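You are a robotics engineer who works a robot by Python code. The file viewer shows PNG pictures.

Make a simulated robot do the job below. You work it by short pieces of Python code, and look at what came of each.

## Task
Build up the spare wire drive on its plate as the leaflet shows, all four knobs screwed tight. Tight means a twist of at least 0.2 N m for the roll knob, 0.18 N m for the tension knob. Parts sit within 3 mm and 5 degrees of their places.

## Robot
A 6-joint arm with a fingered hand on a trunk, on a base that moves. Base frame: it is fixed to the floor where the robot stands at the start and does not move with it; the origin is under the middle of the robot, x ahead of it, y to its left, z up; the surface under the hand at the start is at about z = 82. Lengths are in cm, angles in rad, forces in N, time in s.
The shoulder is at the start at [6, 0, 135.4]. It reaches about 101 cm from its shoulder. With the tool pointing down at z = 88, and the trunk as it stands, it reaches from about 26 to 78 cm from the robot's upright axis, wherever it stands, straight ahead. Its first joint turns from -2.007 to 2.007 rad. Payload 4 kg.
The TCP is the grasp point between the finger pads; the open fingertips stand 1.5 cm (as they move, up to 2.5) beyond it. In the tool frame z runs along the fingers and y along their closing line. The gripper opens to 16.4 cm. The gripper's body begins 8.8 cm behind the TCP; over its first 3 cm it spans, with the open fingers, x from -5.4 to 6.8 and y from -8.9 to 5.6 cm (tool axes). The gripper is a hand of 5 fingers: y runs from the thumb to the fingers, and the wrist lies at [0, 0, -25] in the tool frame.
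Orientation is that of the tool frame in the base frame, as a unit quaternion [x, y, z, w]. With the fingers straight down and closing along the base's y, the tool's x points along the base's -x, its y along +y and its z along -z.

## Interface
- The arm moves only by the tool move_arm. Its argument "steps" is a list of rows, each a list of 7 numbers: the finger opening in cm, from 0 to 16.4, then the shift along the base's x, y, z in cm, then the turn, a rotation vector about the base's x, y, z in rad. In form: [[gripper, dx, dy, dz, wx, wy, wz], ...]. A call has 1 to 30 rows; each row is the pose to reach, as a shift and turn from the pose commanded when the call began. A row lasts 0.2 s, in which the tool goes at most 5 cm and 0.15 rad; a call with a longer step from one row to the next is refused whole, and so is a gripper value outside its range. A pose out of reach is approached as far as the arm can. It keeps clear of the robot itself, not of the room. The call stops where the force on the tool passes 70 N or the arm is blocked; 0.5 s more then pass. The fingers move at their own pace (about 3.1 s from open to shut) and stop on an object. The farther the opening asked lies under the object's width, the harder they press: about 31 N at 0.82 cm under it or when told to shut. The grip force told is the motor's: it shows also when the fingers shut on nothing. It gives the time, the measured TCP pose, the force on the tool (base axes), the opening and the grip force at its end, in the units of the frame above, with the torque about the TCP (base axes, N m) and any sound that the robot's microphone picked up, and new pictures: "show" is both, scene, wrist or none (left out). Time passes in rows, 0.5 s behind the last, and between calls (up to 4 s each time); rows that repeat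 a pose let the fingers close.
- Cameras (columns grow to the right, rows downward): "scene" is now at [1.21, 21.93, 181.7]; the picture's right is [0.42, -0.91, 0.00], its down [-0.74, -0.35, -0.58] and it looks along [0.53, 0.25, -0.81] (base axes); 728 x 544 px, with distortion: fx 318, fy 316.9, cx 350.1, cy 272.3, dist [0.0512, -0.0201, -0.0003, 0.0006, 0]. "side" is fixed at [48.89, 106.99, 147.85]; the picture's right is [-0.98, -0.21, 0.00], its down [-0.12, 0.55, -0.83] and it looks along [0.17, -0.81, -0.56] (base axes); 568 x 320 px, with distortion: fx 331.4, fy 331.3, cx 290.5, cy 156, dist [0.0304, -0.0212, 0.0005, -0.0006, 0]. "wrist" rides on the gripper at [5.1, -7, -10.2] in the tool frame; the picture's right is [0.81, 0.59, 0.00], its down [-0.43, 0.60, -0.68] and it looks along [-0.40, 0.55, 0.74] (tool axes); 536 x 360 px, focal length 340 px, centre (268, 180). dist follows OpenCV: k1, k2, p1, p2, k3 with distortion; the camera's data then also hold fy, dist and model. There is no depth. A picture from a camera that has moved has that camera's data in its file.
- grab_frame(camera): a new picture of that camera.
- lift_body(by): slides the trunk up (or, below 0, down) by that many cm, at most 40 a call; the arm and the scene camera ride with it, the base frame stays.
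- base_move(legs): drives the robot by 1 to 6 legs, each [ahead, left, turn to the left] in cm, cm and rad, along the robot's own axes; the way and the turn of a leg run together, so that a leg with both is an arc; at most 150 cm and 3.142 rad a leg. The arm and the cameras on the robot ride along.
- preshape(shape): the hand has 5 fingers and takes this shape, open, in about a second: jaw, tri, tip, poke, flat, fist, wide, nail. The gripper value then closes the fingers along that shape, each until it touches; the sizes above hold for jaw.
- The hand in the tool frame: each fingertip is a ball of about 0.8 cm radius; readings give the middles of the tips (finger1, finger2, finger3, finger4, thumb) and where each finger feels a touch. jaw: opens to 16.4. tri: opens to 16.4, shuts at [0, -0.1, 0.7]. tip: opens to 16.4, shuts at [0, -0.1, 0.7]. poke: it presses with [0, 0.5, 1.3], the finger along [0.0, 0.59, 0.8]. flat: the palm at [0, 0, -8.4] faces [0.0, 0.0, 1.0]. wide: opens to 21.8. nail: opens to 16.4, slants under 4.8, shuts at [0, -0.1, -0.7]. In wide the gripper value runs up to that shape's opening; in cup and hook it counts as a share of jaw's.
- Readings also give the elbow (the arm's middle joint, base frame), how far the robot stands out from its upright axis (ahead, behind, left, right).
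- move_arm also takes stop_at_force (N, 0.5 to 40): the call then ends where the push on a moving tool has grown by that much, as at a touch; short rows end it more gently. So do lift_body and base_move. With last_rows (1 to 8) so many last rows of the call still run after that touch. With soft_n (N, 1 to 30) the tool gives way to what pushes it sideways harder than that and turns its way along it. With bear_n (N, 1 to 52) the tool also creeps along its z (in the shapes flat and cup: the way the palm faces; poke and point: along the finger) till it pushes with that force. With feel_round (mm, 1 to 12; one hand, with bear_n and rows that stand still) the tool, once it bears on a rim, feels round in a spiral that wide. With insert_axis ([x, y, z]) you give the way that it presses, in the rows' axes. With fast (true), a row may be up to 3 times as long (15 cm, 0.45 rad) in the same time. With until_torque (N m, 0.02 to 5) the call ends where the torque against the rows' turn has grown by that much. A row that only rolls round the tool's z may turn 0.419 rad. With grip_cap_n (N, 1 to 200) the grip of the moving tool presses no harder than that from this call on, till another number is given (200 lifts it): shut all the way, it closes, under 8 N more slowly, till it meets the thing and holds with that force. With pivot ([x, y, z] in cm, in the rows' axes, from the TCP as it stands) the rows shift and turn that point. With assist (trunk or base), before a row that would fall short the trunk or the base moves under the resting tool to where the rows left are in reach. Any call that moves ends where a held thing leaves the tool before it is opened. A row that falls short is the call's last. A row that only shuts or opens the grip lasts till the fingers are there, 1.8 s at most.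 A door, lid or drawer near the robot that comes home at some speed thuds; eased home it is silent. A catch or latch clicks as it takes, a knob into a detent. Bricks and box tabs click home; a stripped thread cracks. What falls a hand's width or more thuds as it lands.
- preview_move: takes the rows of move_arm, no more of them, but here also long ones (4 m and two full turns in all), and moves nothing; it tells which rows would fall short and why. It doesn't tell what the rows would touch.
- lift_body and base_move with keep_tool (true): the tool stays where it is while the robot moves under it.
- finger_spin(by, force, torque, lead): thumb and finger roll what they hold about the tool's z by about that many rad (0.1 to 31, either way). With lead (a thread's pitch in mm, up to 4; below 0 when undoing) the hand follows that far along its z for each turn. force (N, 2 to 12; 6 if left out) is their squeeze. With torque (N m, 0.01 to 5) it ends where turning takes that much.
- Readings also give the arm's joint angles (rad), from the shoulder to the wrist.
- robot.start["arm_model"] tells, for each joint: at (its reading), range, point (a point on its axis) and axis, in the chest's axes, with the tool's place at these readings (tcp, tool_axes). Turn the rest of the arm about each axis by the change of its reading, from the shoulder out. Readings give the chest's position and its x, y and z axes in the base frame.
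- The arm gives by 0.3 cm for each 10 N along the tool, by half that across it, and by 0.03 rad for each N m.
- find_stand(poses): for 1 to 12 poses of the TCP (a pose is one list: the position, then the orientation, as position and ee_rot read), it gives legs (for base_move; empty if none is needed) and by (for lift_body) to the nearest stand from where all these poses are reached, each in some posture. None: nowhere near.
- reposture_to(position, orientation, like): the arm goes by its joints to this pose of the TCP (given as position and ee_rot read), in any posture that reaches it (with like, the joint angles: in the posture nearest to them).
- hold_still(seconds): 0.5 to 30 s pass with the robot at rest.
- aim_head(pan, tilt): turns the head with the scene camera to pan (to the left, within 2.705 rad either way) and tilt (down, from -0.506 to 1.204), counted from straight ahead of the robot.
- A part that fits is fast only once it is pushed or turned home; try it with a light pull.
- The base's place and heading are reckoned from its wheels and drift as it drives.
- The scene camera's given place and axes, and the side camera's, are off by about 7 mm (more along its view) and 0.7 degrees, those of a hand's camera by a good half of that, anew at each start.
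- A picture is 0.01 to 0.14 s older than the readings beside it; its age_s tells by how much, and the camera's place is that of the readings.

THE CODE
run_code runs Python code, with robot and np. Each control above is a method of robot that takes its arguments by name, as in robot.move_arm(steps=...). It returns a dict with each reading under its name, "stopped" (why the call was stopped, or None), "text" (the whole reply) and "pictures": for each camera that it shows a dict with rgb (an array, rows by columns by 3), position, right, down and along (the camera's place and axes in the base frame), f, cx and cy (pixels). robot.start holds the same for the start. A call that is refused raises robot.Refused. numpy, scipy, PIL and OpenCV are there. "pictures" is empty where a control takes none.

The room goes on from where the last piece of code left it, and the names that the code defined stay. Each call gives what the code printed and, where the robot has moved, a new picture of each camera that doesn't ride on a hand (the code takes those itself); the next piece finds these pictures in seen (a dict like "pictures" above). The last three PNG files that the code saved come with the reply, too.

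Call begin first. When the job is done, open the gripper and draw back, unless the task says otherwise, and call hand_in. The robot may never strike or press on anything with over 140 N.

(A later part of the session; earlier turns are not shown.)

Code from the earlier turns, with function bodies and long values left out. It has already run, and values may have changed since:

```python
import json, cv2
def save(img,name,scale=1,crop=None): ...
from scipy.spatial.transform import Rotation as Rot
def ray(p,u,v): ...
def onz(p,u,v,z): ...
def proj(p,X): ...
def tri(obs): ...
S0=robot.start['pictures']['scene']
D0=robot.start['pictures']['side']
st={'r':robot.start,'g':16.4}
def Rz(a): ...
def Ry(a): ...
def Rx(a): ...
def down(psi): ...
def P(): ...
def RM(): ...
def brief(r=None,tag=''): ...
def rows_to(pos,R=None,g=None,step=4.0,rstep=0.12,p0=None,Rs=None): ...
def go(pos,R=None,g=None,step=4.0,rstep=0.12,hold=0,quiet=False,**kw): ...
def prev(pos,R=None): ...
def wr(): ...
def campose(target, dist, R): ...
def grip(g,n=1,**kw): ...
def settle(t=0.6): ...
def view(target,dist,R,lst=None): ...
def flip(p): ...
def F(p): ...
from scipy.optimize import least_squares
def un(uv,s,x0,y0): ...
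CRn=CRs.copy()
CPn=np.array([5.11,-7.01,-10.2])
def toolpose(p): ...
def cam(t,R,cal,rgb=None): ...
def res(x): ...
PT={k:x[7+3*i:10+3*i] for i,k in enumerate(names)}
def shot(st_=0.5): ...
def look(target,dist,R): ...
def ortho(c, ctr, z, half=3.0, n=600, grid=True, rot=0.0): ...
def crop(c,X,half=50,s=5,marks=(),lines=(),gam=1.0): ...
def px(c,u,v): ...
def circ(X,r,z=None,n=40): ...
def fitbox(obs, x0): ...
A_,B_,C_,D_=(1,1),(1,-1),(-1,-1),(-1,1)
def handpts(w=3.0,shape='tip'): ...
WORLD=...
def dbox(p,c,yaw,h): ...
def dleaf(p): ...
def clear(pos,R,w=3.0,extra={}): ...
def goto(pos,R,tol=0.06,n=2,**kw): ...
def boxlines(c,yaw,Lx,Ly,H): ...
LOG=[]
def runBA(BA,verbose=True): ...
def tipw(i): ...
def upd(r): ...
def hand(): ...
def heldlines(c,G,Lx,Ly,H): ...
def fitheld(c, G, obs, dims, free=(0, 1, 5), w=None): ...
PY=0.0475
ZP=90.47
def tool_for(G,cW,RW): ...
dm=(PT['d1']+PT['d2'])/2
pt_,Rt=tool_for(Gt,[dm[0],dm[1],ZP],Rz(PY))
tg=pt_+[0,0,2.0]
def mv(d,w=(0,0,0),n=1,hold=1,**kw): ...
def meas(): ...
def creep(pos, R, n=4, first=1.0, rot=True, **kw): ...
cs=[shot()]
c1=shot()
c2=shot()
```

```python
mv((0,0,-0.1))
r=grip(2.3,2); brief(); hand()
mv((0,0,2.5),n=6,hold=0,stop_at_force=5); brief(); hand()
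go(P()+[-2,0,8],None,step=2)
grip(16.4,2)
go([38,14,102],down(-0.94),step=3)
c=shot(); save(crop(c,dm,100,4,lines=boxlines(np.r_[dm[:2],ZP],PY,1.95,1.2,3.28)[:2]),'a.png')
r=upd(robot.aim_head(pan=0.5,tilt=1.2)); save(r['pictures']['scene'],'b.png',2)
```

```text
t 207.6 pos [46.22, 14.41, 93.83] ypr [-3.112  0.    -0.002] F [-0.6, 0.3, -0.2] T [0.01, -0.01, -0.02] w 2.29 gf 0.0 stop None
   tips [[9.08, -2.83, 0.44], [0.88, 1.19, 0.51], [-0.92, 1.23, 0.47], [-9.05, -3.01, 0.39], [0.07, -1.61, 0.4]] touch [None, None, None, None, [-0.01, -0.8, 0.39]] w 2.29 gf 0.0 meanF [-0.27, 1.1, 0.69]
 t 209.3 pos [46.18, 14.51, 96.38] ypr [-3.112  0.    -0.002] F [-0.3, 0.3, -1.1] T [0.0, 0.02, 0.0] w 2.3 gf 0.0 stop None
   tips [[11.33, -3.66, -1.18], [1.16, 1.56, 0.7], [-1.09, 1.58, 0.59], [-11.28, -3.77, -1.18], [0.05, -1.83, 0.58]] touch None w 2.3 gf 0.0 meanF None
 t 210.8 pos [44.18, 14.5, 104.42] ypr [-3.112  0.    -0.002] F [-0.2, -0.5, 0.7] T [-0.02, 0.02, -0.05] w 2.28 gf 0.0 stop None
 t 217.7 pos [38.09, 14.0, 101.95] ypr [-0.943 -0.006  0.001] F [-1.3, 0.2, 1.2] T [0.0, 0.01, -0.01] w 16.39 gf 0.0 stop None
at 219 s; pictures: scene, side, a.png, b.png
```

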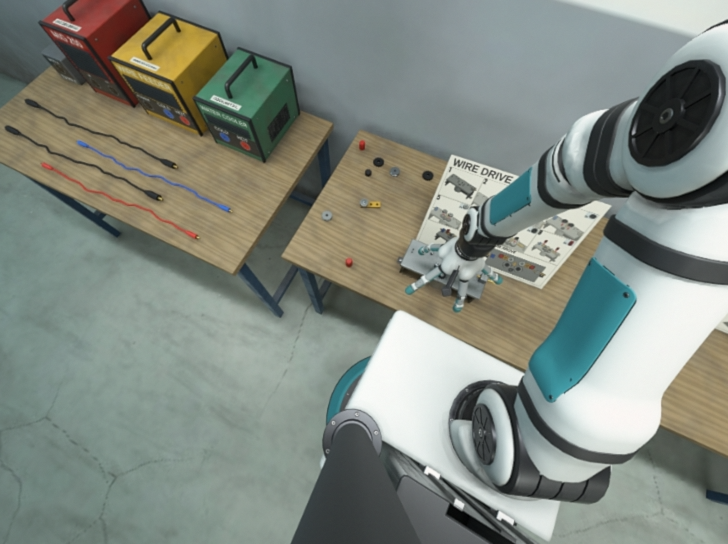

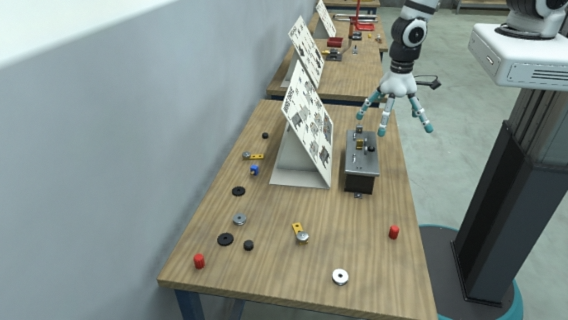

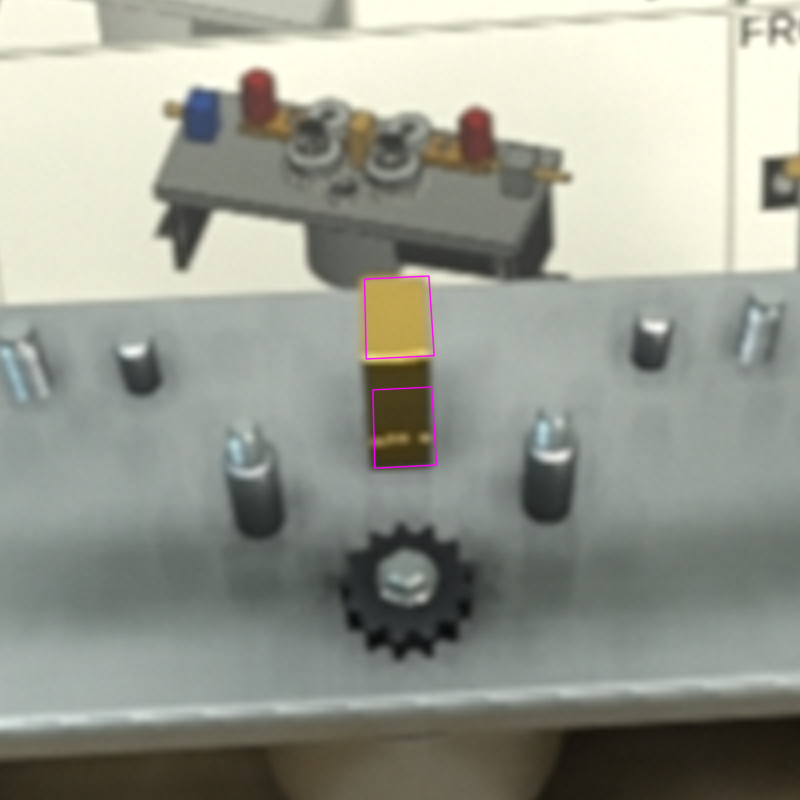

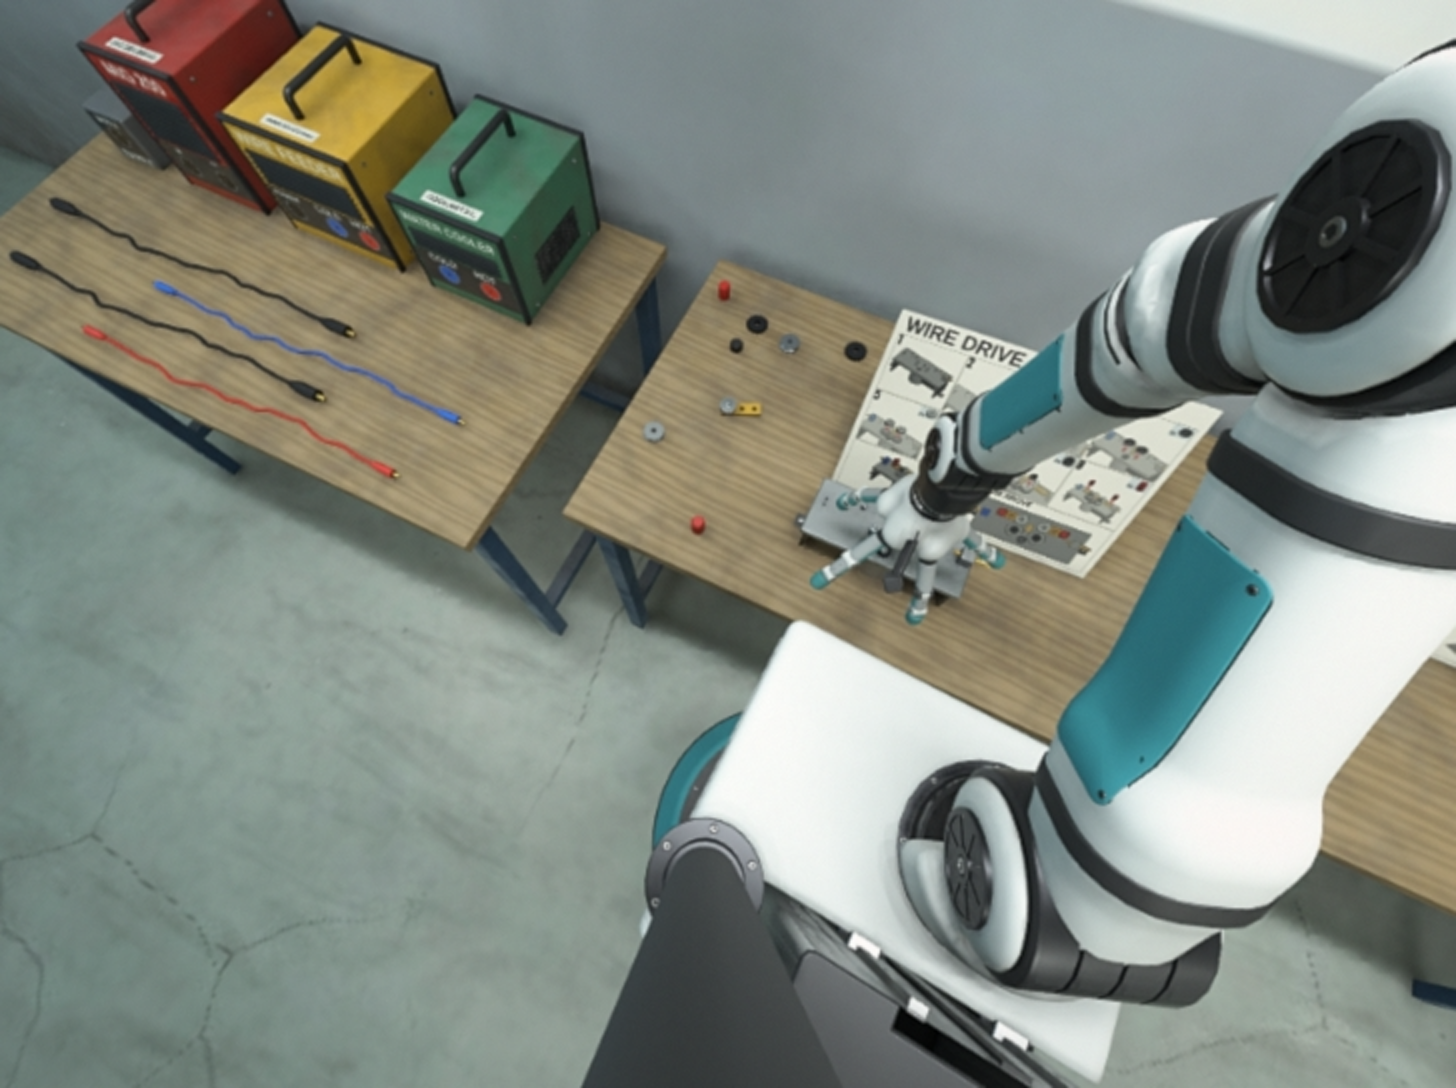

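```python
Sx=r['pictures']['scene']
print('leg foot',onz(Sx,320,313,0),'leg2',onz(Sx,281,317,0),'corner',onz(Sx,282,256,82),onz(Sx,360,131,82),'edge',onz(Sx,660,428,82))
Dn=seen['side']
def ony(p,u,v,y): o,d=ray(p,u,v); return o+d*(y-o[1])/d[1]
for y in (0,8): print(y,[ony(Dn,u,v,y) for u,v in [(521,92),(503,125),(480,190),(452,265)]])
print('chest corner',tri([(Sx,399,310),(Dn,497,62)]))
save(Dn,'a.png',4,(400,0,568,320))
q=Rot.from_matrix(down(0)).as_quat().tolist()
print(robot.find_stand(poses=[[81,61.5,85]+q,[81.6,1.3,84]+q,[46,14,93]+q,[44,11,104]+q,[79,23.5,120]+q])['text'])
```

```text
leg foot [30.098 58.119  0.   ] leg2 [17.379 76.544  0.   ] corner [26.894 62.731 82.   ] [87.27  65.215 82.   ] edge [ 33.161 -55.35   82.   ]
0 [array([  0.56 ,   0.   , 107.208]), array([ 1.749,  0.   , 95.743]), array([ 0.598,  0.   , 68.743]), array([-0.531,  0.   , 26.338])]
8 [array([  4.174,   8.   , 110.247]), array([ 5.274,  8.   , 99.639]), array([ 4.209,  8.   , 74.658]), array([ 3.165,  8.   , 35.424])]
chest corner (array([ 17.166,  20.636, 121.838]), [0.29, 0.29])
legs: None
by: None
at 219 s; pictures: scene, side, a.png
```

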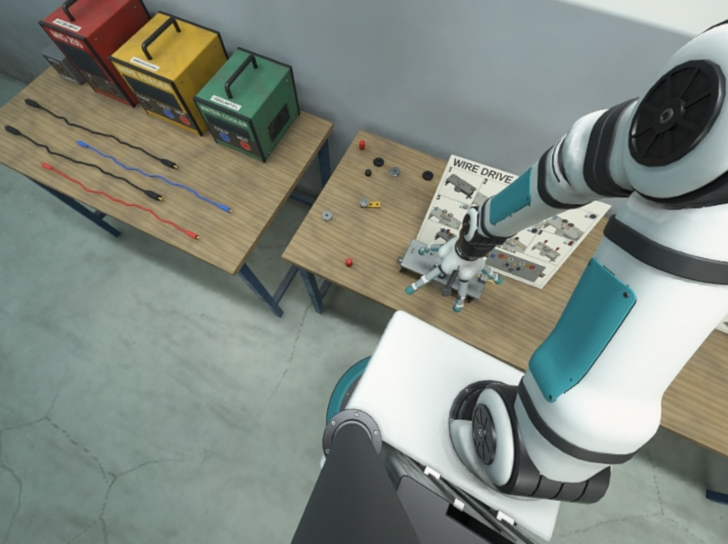

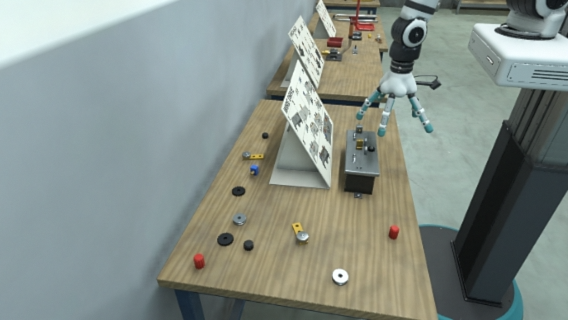

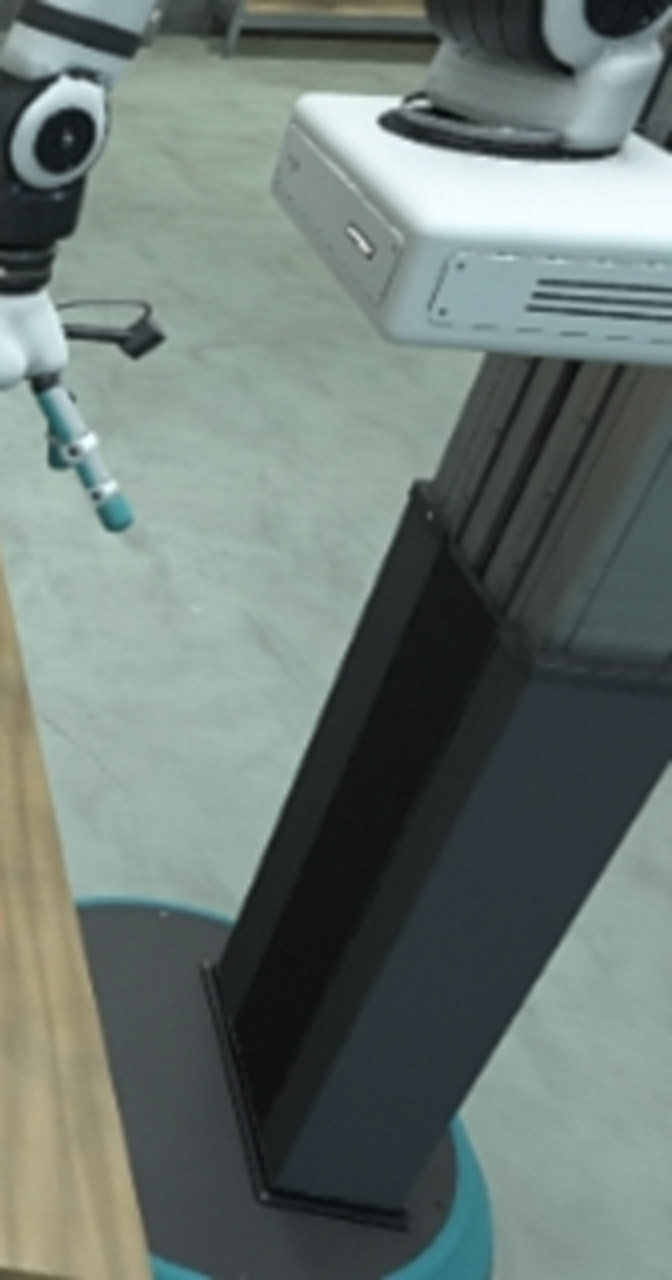

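```python
go([40,14,114],down(-0.94),step=3)
r=upd(robot.base_move(legs=[[0,23,0],[17,0,0]])); print(r['text'])
r=upd(robot.aim_head(pan=0.0,tilt=0.95)); save(r['pictures']['scene'],'b.png',2)
```

```text
t 220.8 pos [39.8, 13.83, 114.2] ypr [-0.938 -0.005  0.003] F [-0.1, -1.1, -0.1] T [-0.03, -0.02, -0.03] w 16.39 gf 0.0 stop None
time_s: 224.3
position: [56.99, 36.72, 114.13]
ee_rot: [0.453, 0.891, 0.0, 0.001]
force: [0.9, -0.3, -0.3]
wrist_torque: [0.0, 0.0, 0.01]
width: 16.39
gripper_force: 0.1
shape: tip
fingertips: [[11.33, -3.66, -1.18], [5.3, 7.32, 0.62], [-5.29, 7.25, 0.65], [-11.28, -3.77, -1.18], [0.04, -9.02, 0.81]]
joint angles: [-0.387, 0.159, 0.0, 2.356, 0.0, 0.623, -0.246]
elbow: [31.62, 26.52, 169.53]
trunk travel left (down, up): [-88.2, 10.8]
robot x, y, heading: [17.11, 22.99, -0.001]
stands out: [49.9, 34.0, 30.8, 30.8]
chest position: [17.06, 23.12, 135.41]
chest axes: [[1.0, -0.0034, -0.0012], [0.0034, 1.0, -0.0013], [0.0012, 0.0013, 1.0]]
head pan, tilt: [0.501, 1.199]
at 226 s; pictures: scene, side, b.png
```

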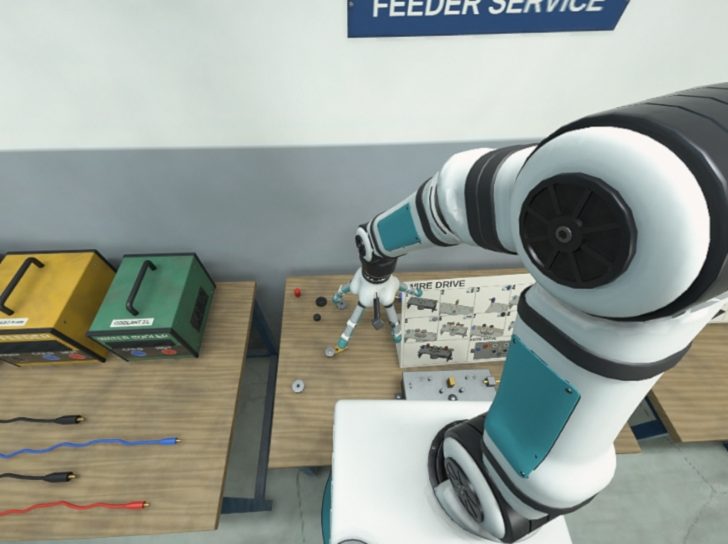

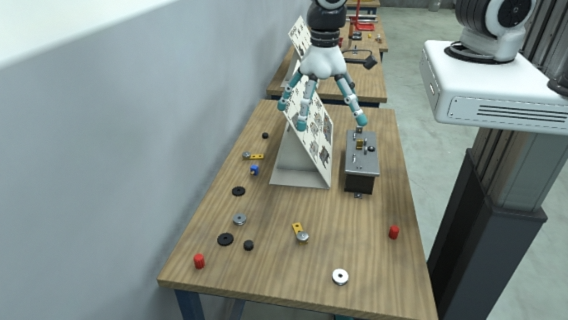

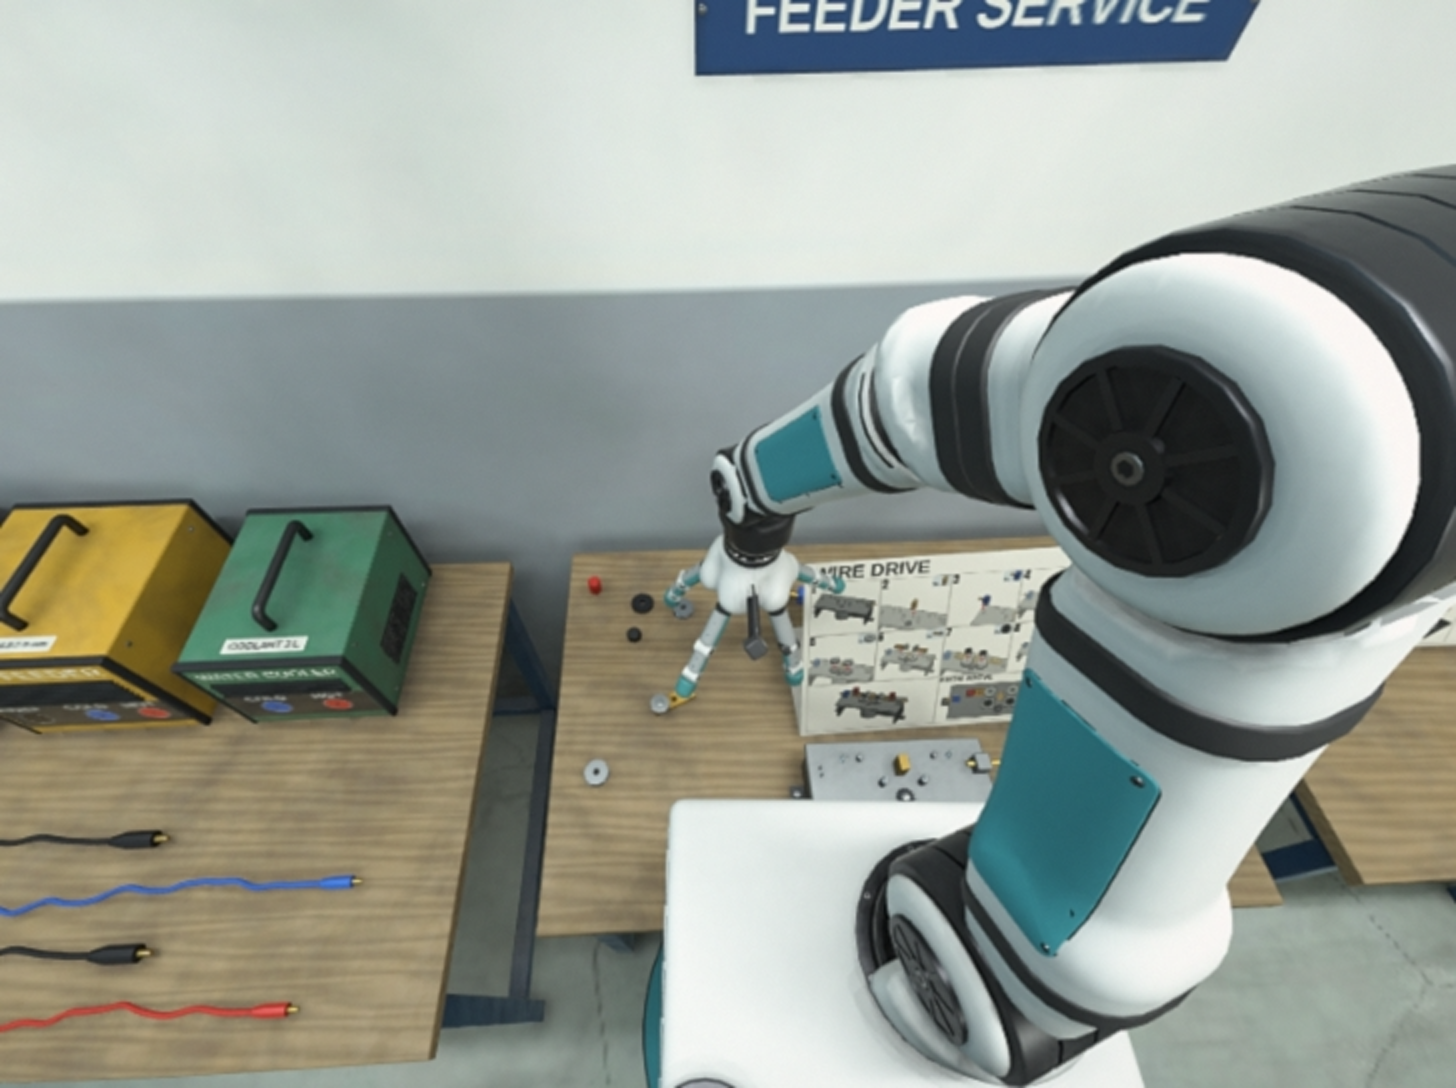

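```python
Sy=r['pictures']['scene']
def edgepts(p,cols,r0,r1):
    g=p['rgb'].astype(float).mean(2); out=[]
    for u in cols:
        a=cv2.GaussianBlur(g,(5,3),0)[r0(u):r1(u),u]; dd=np.diff(a); k=np.argmin(dd); out.append((p,u,r0(u)+k+.5))
    return out
E=edgepts(Sy,[20,100,200,300,400,500],lambda u:125,lambda u:165)+edgepts(S0,[50,150,300,450,600,700],lambda u:int(20+u*.21-18),lambda u:int(20+u*.21+25))+edgepts(D0,[10,50,100,150],lambda u:max(0,int(68-u*.36-12)),lambda u:int(68-u*.36+14))
def f(x):
    return [ (onz(*e,x[1])[0]-x[0]+np.tan(x[2])*(onz(*e,x[1])[1]-20))*abs(ray(*e)[1][2]) for e in E]
so=least_squares(f,[92,120,0.047]); print(so.x,so.fun)
go([66,46,112],down(-2.3),step=3)
B=[]
go([74,44,100],down(-2.4),step=2); B.append(shot())
save(B[0],'a.png',2.5)
```

```text
[ 91.63  135.145   0.04 ] [ 0.194  0.188  0.212  0.36   0.268 -1.293 -0.384 -0.182 -0.168  0.085  0.223  0.469 -0.031 -0.096 -0.044 -0.154]
 t 228.6 pos [66.07, 46.0, 111.95] ypr [-2.298  0.001 -0.002] F [0.6, 0.3, 0.2] T [0.01, 0.01, 0.03] w 16.39 gf 0.0 stop None
 t 230.7 pos [73.64, 44.03, 99.79] ypr [-2.405  0.001  0.009] F [-0.3, -0.7, -0.3] T [-0.01, 0.0, 0.0] w 16.39 gf 0.1 stop None
at 231 s; pictures: scene, side, a.png
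```

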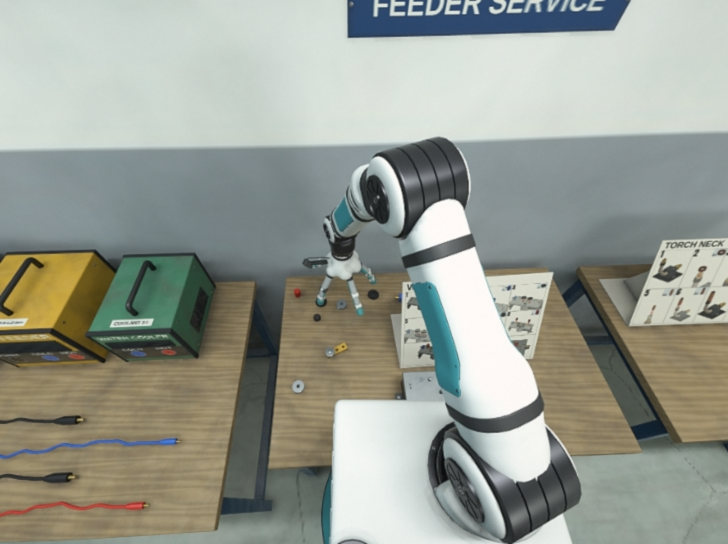

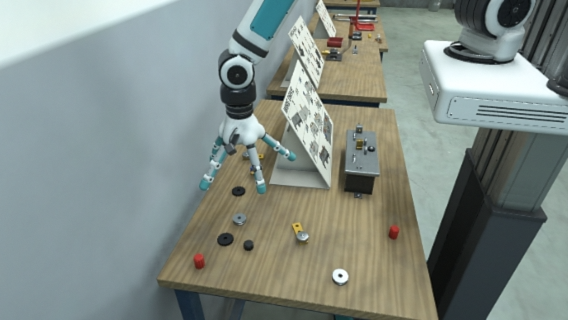

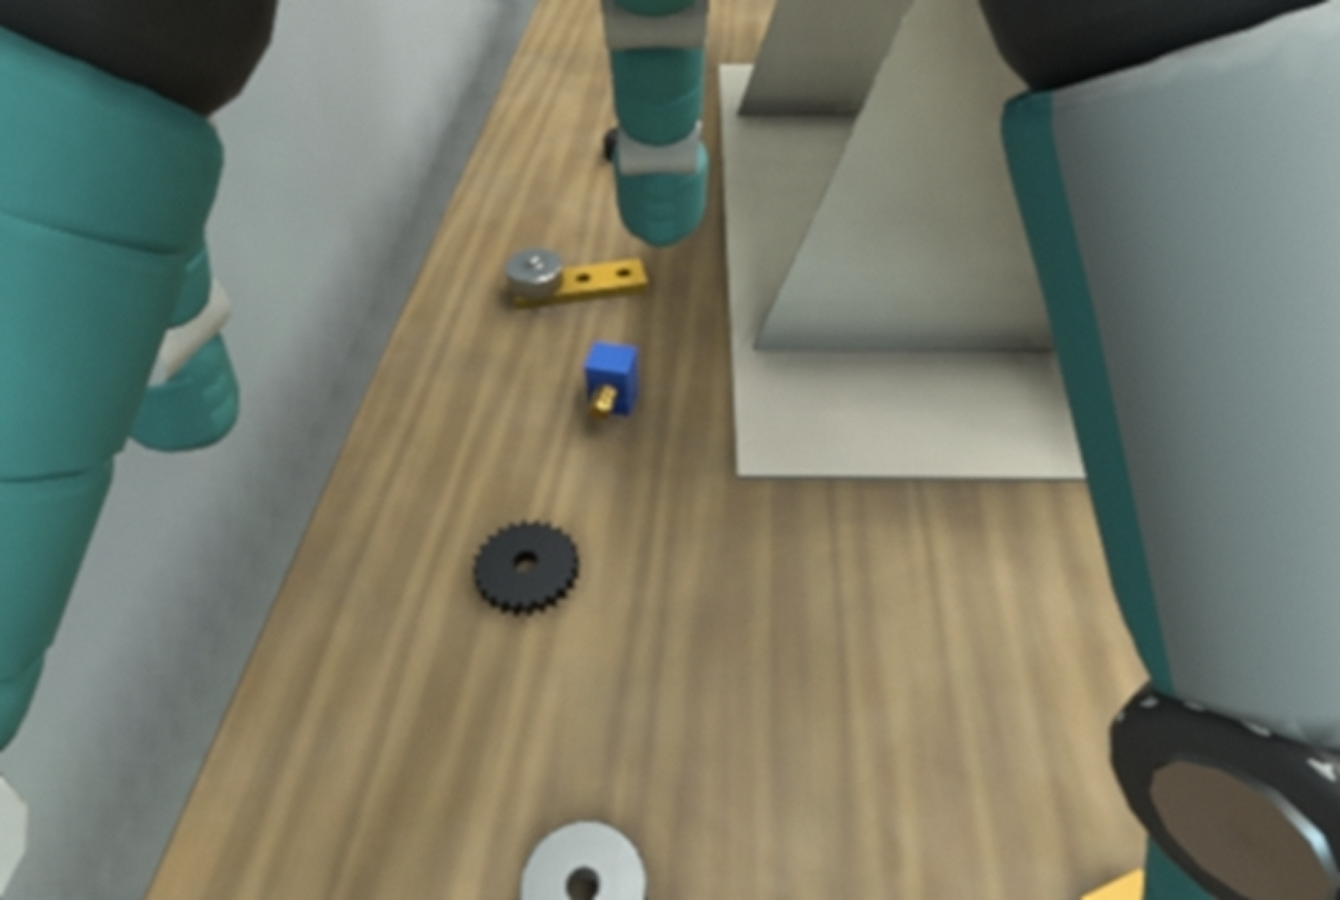

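```python
c=B[0]
def q(u,v,z): return onz(c,*un((u,v),2.5,0,0),z)
for k,(u,v,z) in dict(baseL=(738,477,82.25),baseR=(720,65,82.25),rib1=(755,349,82.25),rib2=(738,114,82.25),edge1=(148,895,82.05),edge2=(540,0,82.05),gear2=(526,562,82.8),blueTL=(593,342,84.6),blueTR=(638,346,84.6),blueNL=(585,368,84.6),blueNR=(632,373,84.6),blueB=(630,415,82.05),armroll=(533,266,84),h1=(583,277,82.6),h2=(623,272,82.6),bk2=(612,146,83),roll1=(583,883,83.2)).items(): print(k,q(u,v,z))
rb=q(755,349,82.25); print('rib slope',ony(c,*un((910,5),2.5,0,0),rb[1]-0.2))
print('blue',tri([(c,*un((612,357),2.5,0,0)),(D0,150+418/4,80+346/4)]))
```

```text
baseL [72.494 28.082 82.25 ]
baseR [ 75.88 -14.07  82.25]
rib1 [72.051 19.495 82.25 ]
rib2 [74.107 -5.957 82.25 ]
edge1 [89.559 46.386 82.05 ]
edge2 [ 92.842 -27.334  82.05 ]
gear2 [80.523 33.703 82.8  ]
blueTL [79.589 22.413 84.6  ]
blueTR [77.467 22.524 84.6  ]
blueNL [79.652 24.24  84.6  ]
blueNR [77.497 24.396 84.6  ]
blueB [77.703 24.497 82.05 ]
armroll [83.93  15.815 84.   ]
h1 [81.594 14.638 82.6  ]
h2 [79.479 14.004 82.6  ]
bk2 [82.052  0.719 83.   ]
roll1 [76.254 45.073 83.2  ]
rib slope [67.441 19.295 98.439]
blue (array([78.689, 23.409, 84.329]), [0.243, 0.243])
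at 231 s; pictures: none, as the robot has not moved
```

```python
LEAF={'o':np.array([53.5,26.5,82.2]),'yaw':0.06}
def segd(q,a,b):
    ab=b-a; t=np.clip(((q-a)@ab)/(ab@ab),0,1); return np.linalg.norm(q-a-t[:,None]*ab,axis=1)
def dleaf(p):
    q=(p-LEAF['o'])@Rz(LEAF['yaw'])
    d2=segd(q[:,[0,2]],np.array([0,0.]),np.array([15.2,26.8]))-0.2
    dy=np.maximum(0,np.maximum(q[:,1]-0.8,-44.5-q[:,1])); d=np.hypot(d2,dy)
    poly=np.array([[0,0],[12.6,22.3],[18.3,0]],np.float32)
    dp=np.maximum(0,[-cv2.pointPolygonTest(poly,(float(a),float(b)),True) for a,b in q[:,[0,2]]])
    for yr in (-8.3,-33.8): d=np.minimum(d,np.hypot(dp,np.maximum(0,np.abs(q[:,1]-yr)-0.4)))
    return d
def armpts(pos,R):
    ch=np.array(st['r']['chest position']); A=np.array(st['r']['chest axes']); S=ch+5.85*A[0]
    Wp=np.array(pos)-25*R[:,2]; dv=Wp-S; h=np.hypot(*dv[:2]); D=np.linalg.norm(dv); e=np.r_[dv[:2]/h,0]
    if D>76: return None,D
    a=np.arctan2(dv[2],h)+np.arccos((35.5**2+D*D-40.6**2)/(2*35.5*D)); El=S+35.5*(np.cos(a)*e+[0,0,np.sin(a)])
    return np.array([np.r_[Wp+(El-Wp)*t,4.2+1.5*t] for t in np.linspace(0,1,15)]),D
def handpts(w=3.0,hold=False):
    r=w/2+0.8; pts=[]
    def chain(az,prof):
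        for (r0,z0,a0),(r1,z1,a1) in zip(prof[:-1],prof[1:]):
            for t in np.linspace(0,1,5):
                rr=r0+(r1-r0)*t; pts.append([rr*np.cos(az),rr*np.sin(az),z0+(z1-z0)*t,a0+(a1-a0)*t])
    for az in (-90,54,126): chain(np.radians(az),[(r,.55,.8),(r+1.4*(1-w/16),-1.3,.92),(max(r*0.9,r*0.6+4.0),-4.2,1.15),(4.5,-10.5,1.4)])
    for az in (-18,198):
        chain(np.radians(az),[(11.8,-1.0,.82),(10.6,-3.2,.95),(8.7,-6,1.15),(4.5,-10.5,1.4)])
        if hold: chain(np.radians(az),[(9.2,0.55,.82),(8.6,-2,.95),(7.4,-5,1.15),(4.5,-10.5,1.4)])
    for z in (-13,-17): pts.append([0,0,z,5])
    for z in (-21,-25): pts.append([0,0,z,4.5])
    for k in (0.8,2.5): pts.append(list(CPn-k*CRn[:,2])+[2.0])
    return np.array(pts)
CYL={}
WORLD['guide']=(np.r_[dm[:2],ZP+1.65],PY,np.array([1,.6,1.65]))
def clear(pos,R,w=3.0,extra={},hold=False,lim=4,skip=(),arm=True):
    h=handpts(w,hold); p=h[:,:3]@R.T+pos; rad=h[:,3]; out={}
    for k,(c,y,hh) in WORLD.items(): out[k]=(dbox(p,c,y,hh)-rad).min()
    out['leaf']=(dleaf(p)-rad).min(); out['wall']=(91.5-0.045*(p[:,1]-20)-p[:,0]-rad).min()
    cyl={k:(PT[k],r) for k,r in dict(shL=.45,shR=.45,stL=.4,stR=.4,pvL=.4,pvR=.4,pin=.5).items()}; cyl['pinion']=(PT['pin']-[0,0,.4],1.3); cyl.update(CYL); cyl.update(extra)
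    for k,(X,r) in cyl.items():
        a=np.hypot(p[:,0]-X[0],p[:,1]-X[1])-r; b=p[:,2]-X[2]
        out[k]=(np.where((a>0)&(b>0),np.hypot(a,b),np.maximum(a,b))-rad).min()
    if arm:
        ap,D=armpts(pos,R)
        if ap is None: out['REACH']=76-D
        else: out['arm-leaf']=(dleaf(ap[:,:3])-ap[:,3]).min()
    return {k:round(float(v),1) for k,v in sorted(out.items(),key=lambda kv:kv[1]) if v<lim and k not in skip}
def pathclear(pos,R,w=None,**kw):
    w=st['g'] if w is None else w; p0=P(); R0_=RM(); rv=Rot.from_matrix(R@R0_.T).as_rotvec(); out={}
    n=int(max(3,np.linalg.norm(np.array(pos)-p0)/2,np.linalg.norm(rv)/0.15))
    for t in np.linspace(0,1,n+1)[1:]:
        for k,v in clear(p0+(np.array(pos)-p0)*t,Rot.from_rotvec(rv*t).as_matrix()@R0_,max(w,1.0),**kw).items(): out[k]=min(v,out.get(k,9))
    return out
def sgo(pos,R=None,m=1.0,skip=(),w=None,**kw):
    R=RM() if R is None else R
    pc=pathclear(pos,R,w,skip=skip)
    if pc and min(pc.values())<m: raise RuntimeError(f'clearance {pc} to {pos}')
    kw.setdefault('step',2.5); kw.setdefault('quiet',True)
    r=go(pos,R,**kw)
    if np.linalg.norm(P()-pos)>0.8 or r['stopped']: brief(); raise RuntimeError('did not arrive')
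    return r
CYL.update(gear2=((80.5,33.7,82.85),2.3),roll1=((76.3,45,83.3),1.9),gear1=((77.8,52.5,82.85),2.3),bk1=((71,53.5,83.6),1.1),red1=((80.8,61.3,85.2),1.2),red2=((35.2,42.2,85.2),1.2),roll2=((47.7,57.8,83.3),1.9),arm1=((58.2,48.5,84.3),1.6),arm2=((84,15.8,84.3),1.6),bk2=((82,0.7,83.6),1.1),blue=((78.6,23.4,84.7),1.4))
Tb=np.array([78.6,23.6,83.5]); B2=[]
for psi,dist in [(-2.4,25),(-1.75,25)]:
    R=down(psi); pos=campose(Tb,dist,R); print(pos,clear(pos,R,16))
print(clear(np.array([78.6,23.4,84.8]),down(-1.52),3.5,hold=True,lim=6))
```

```text
[77.67  31.813 91.698] {'wall': 3.1}
[72.889 29.576 91.698] {'leaf': -0.8}
{'blue': 0.3, 'gear2': 2.6, 'leaf': 3.1, 'arm2': 3.8, 'arm-leaf': 4.2}
at 231 s; pictures: none, as the robot has not moved
```

```python
B2=[]
sgo([77,40,93],down(-2.4)); Bg=[shot()]
sgo([77.5,32,91.7],down(-2.4)); B2.append(shot())
sgo([77.3,30.5,90],down(-1.75)); B2.append(shot())
save(np.hstack([crop(c,Tb,50,7,gam=0.8) for c in B2]),'a.png')
save(np.hstack([c['rgb'] for c in B2]),'b.png',1.5)
save(ortho(Bg[0],(80.5,33.7),82.8,3,800,grid=False),'c.png')
```

```text
Traceback (most recent call last):
  File "code35", line 5, in <module>
    sgo([77.3,30.5,90],down(-1.75)); B2.append(shot())
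    ~~~^^^^^^^^^^^^^^^^^^^^^^^^^^^^
  File "code34", line 57, in sgo
    if pc and min(pc.values())<m: raise RuntimeError(f'clearance {pc} to {pos}')
                                  ^^^^^^^^^^^^^^^^^^^^^^^^^^^^^^^^^^^^^^^^^^^^^^
RuntimeError: clearance {'wall': 2.9, 'leaf': 0.9} to [77.3, 30.5, 90]
at 235 s; pictures: scene, side
```

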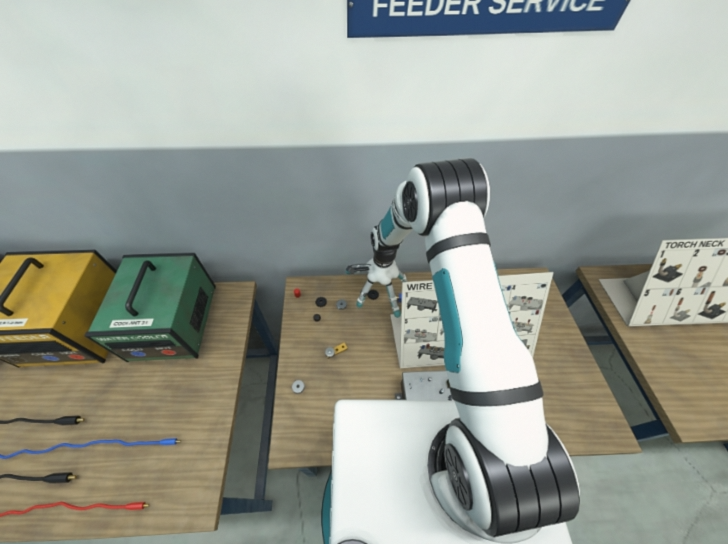

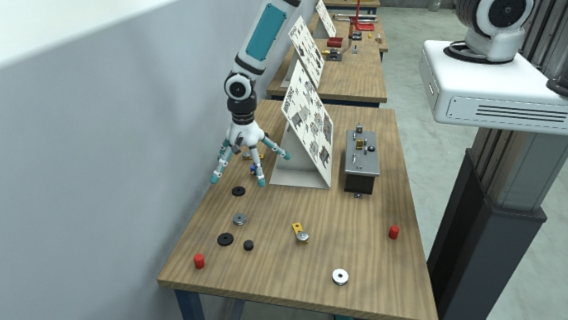

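```python
sgo([78,38,91],down(-2.4)); grip(4.0,2)
sgo([78,36,91],down(-1.52)); sgo([78.4,25,90],down(-1.52),m=1.5); B2.append(shot())
save(np.hstack([crop(c,Tb,50,7,gam=0.8) for c in B2]),'a.png')
save(np.hstack([c['rgb'] for c in B2]),'b.png',1.5)
save(ortho(Bg[0],(80.5,33.7),82.8,3,800,grid=False),'c.png')
```

```text
at 243 s; pictures: scene, side, a.png, b.png, c.png
```

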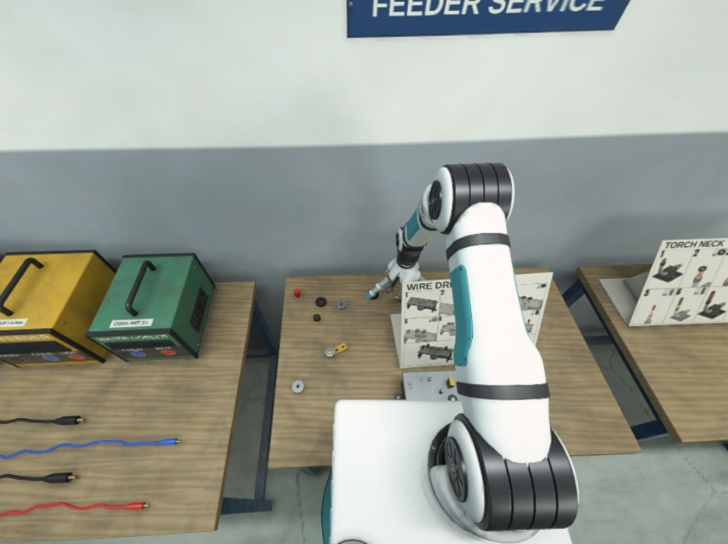

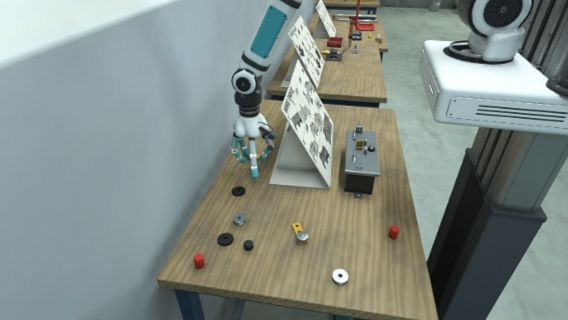

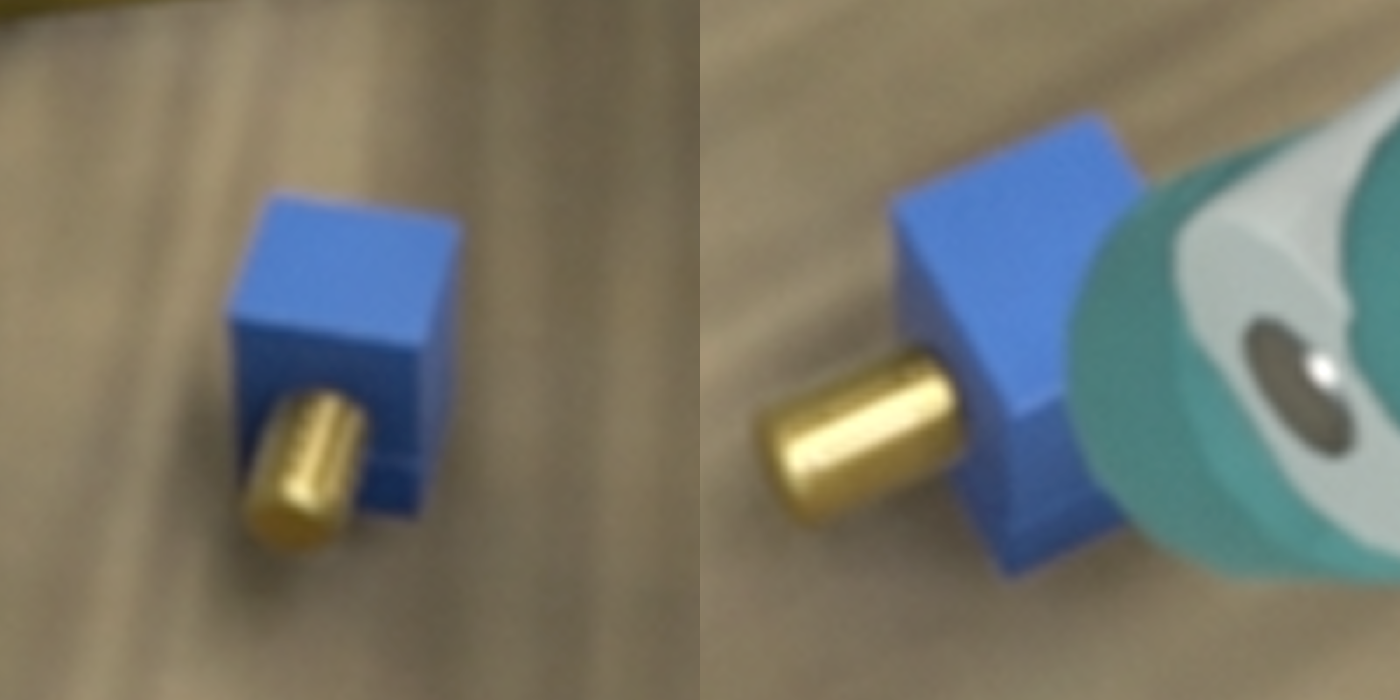

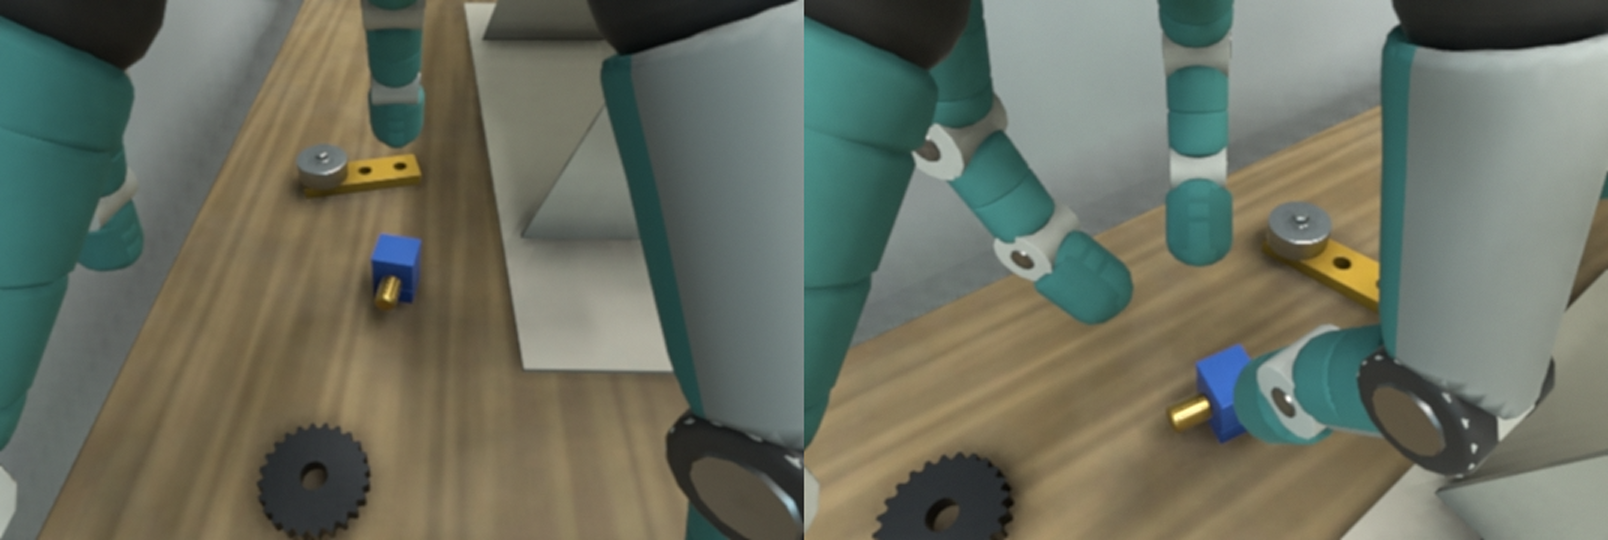

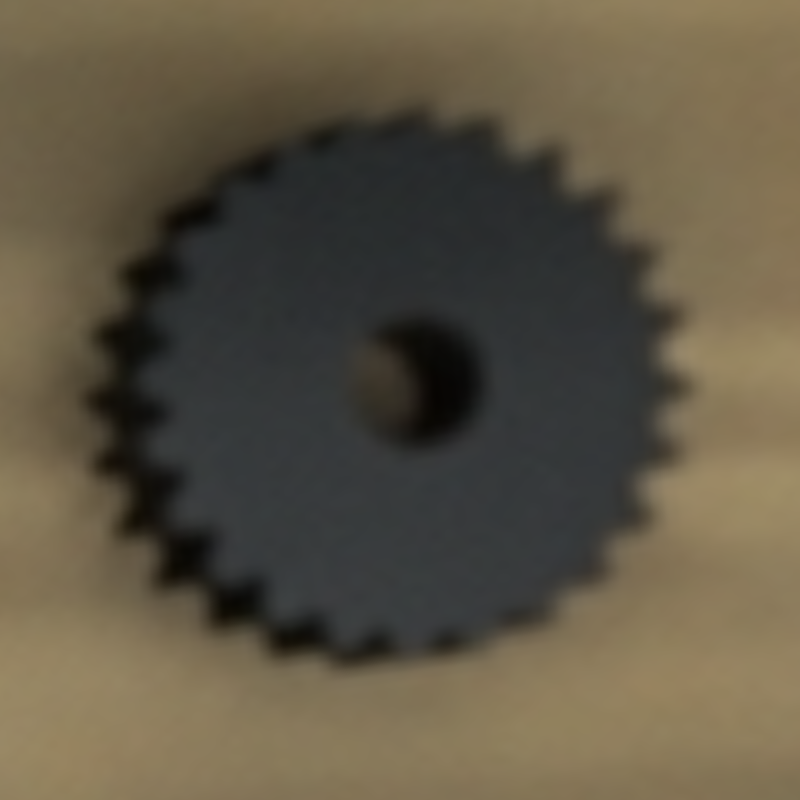

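```python
def boxobs(cs,ls,W):
    ob=[]
    for i,l in enumerate(ls):
        for u,v,s_,h in l: ob.append(px(cs[i],u-W*i,v)+(s_+(h,),))
    return ob
bl=fitbox(boxobs(B2,[[(270,191,B_,1),(464,217,C_,1),(422,347,D_,1),(227,316,A_,1),(419,519,D_,0)],[(889,205,A_,1),(1099,111,B_,1),(1012,415,D_,1),(1011,579,D_,0)]],700),[78.6,23.4,82,0,2,1.8,2.6]); print(bl)
print('tube end',tri([px(B2[0],292,517),px(B2[1],785-700,465)]))
print('gear hole',tri([(B2[0],314/1.5,476/1.5),(B2[1],(942-804)/1.5,513/1.5)]))
print('arm roller bolt',tri([(B2[0],323/1.5,156/1.5),(B2[1],(1301-804)/1.5,217/1.5)]),'h1',tri([(B2[0],365/1.5,170/1.5),(B2[1],(1342-804)/1.5,262.5/1.5)]))
```

```text
rms px 0.28448921417373396
[78.681 23.555 82.09  -0.116  1.988  1.839  2.67 ]
tube end (array([78.964, 25.849, 83.52 ]), [0.005, 0.005])
gear hole (array([80.649, 33.642, 82.745]), [0.041, 0.041])
arm roller bolt (array([83.905, 15.753, 84.267]), [0.063, 0.063]) h1 (array([81.585, 14.982, 82.799]), [0.012, 0.012])
at 243 s; pictures: none, as the robot has not moved
```

```python
CYL['gear2']=((80.65,33.64,82.8),2.15); CYL['arm2']=((83.9,15.75,84.3),1.6)
Rg=down(bl[3]-np.pi/2); pg=np.r_[bl[:2],84.65]-Rg@np.array([0,-0.16,0])
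print(clear(pg,Rg,3.8,hold=True,skip=('blue',),lim=6))
grip(3.8,1)
sgo(pg+[0,0,3.5],Rg,step=1)
creep(pg,Rg,n=4,stop_at_force=4); cs=[shot()]
def close(cap=5,cap2=15,dz=0.1):
    r=grip(0,8,grip_cap_n=cap); brief(); hand()
    if cap2: r=mv((0,0,dz),hold=4,grip_cap_n=cap2); brief(); hand()
close(); cs.append(shot())
save(np.hstack([crop(c,bl[:3]+[0,0,2],80,4.5,lines=boxlines(bl[:3],*bl[3:])) for c in cs]),'a.png')
```

```text
{'gear2': 1.3, 'arm2': 3.4, 'leaf': 4.0, 'arm-leaf': 4.2}
creep end err [ 0.022 -0.001 -0.   ] rot mrad [-1.113 -5.134 -3.223] F [-0.9, -0.2, -0.4]
 t 250.8 pos [78.86, 23.5, 84.62] ypr [-1.69   0.     0.006] F [-0.4, -0.2, -0.3] T [0.01, 0.0, 0.01] w 1.92 gf 5.0 stop None
   tips [[9.42, -3.18, 0.19], [1.04, 1.51, 0.61], [-0.96, 1.5, 0.64], [-9.49, -3.01, 0.3], [-0.02, -1.7, 0.77]] touch [None, [0.96, 0.88, 0.53], [-0.91, 0.85, 0.7], None, [0.05, -1.11, 0.7]] w 1.92 gf 5.0 meanF [0.01, -0.25, 0.1]
 t 251.9 pos [78.91, 23.75, 84.7] ypr [-1.69   0.     0.006] F [-0.7, 0.5, 0.9] T [0.02, 0.03, 0.02] w 1.85 gf 15.0 stop None
   tips [[8.91, -2.83, 0.46], [0.96, 1.36, 0.61], [-1.02, 1.31, 0.56], [-8.97, -2.87, 0.5], [-0.04, -1.69, 0.57]] touch [None, [0.82, 0.89, 0.56], [-0.91, 0.84, 0.61], None, [0.04, -1.17, 0.6]] w 1.85 gf 15.0 meanF [-0.08, -0.22, -0.07]
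at 252 s; pictures: scene, side, a.png
```

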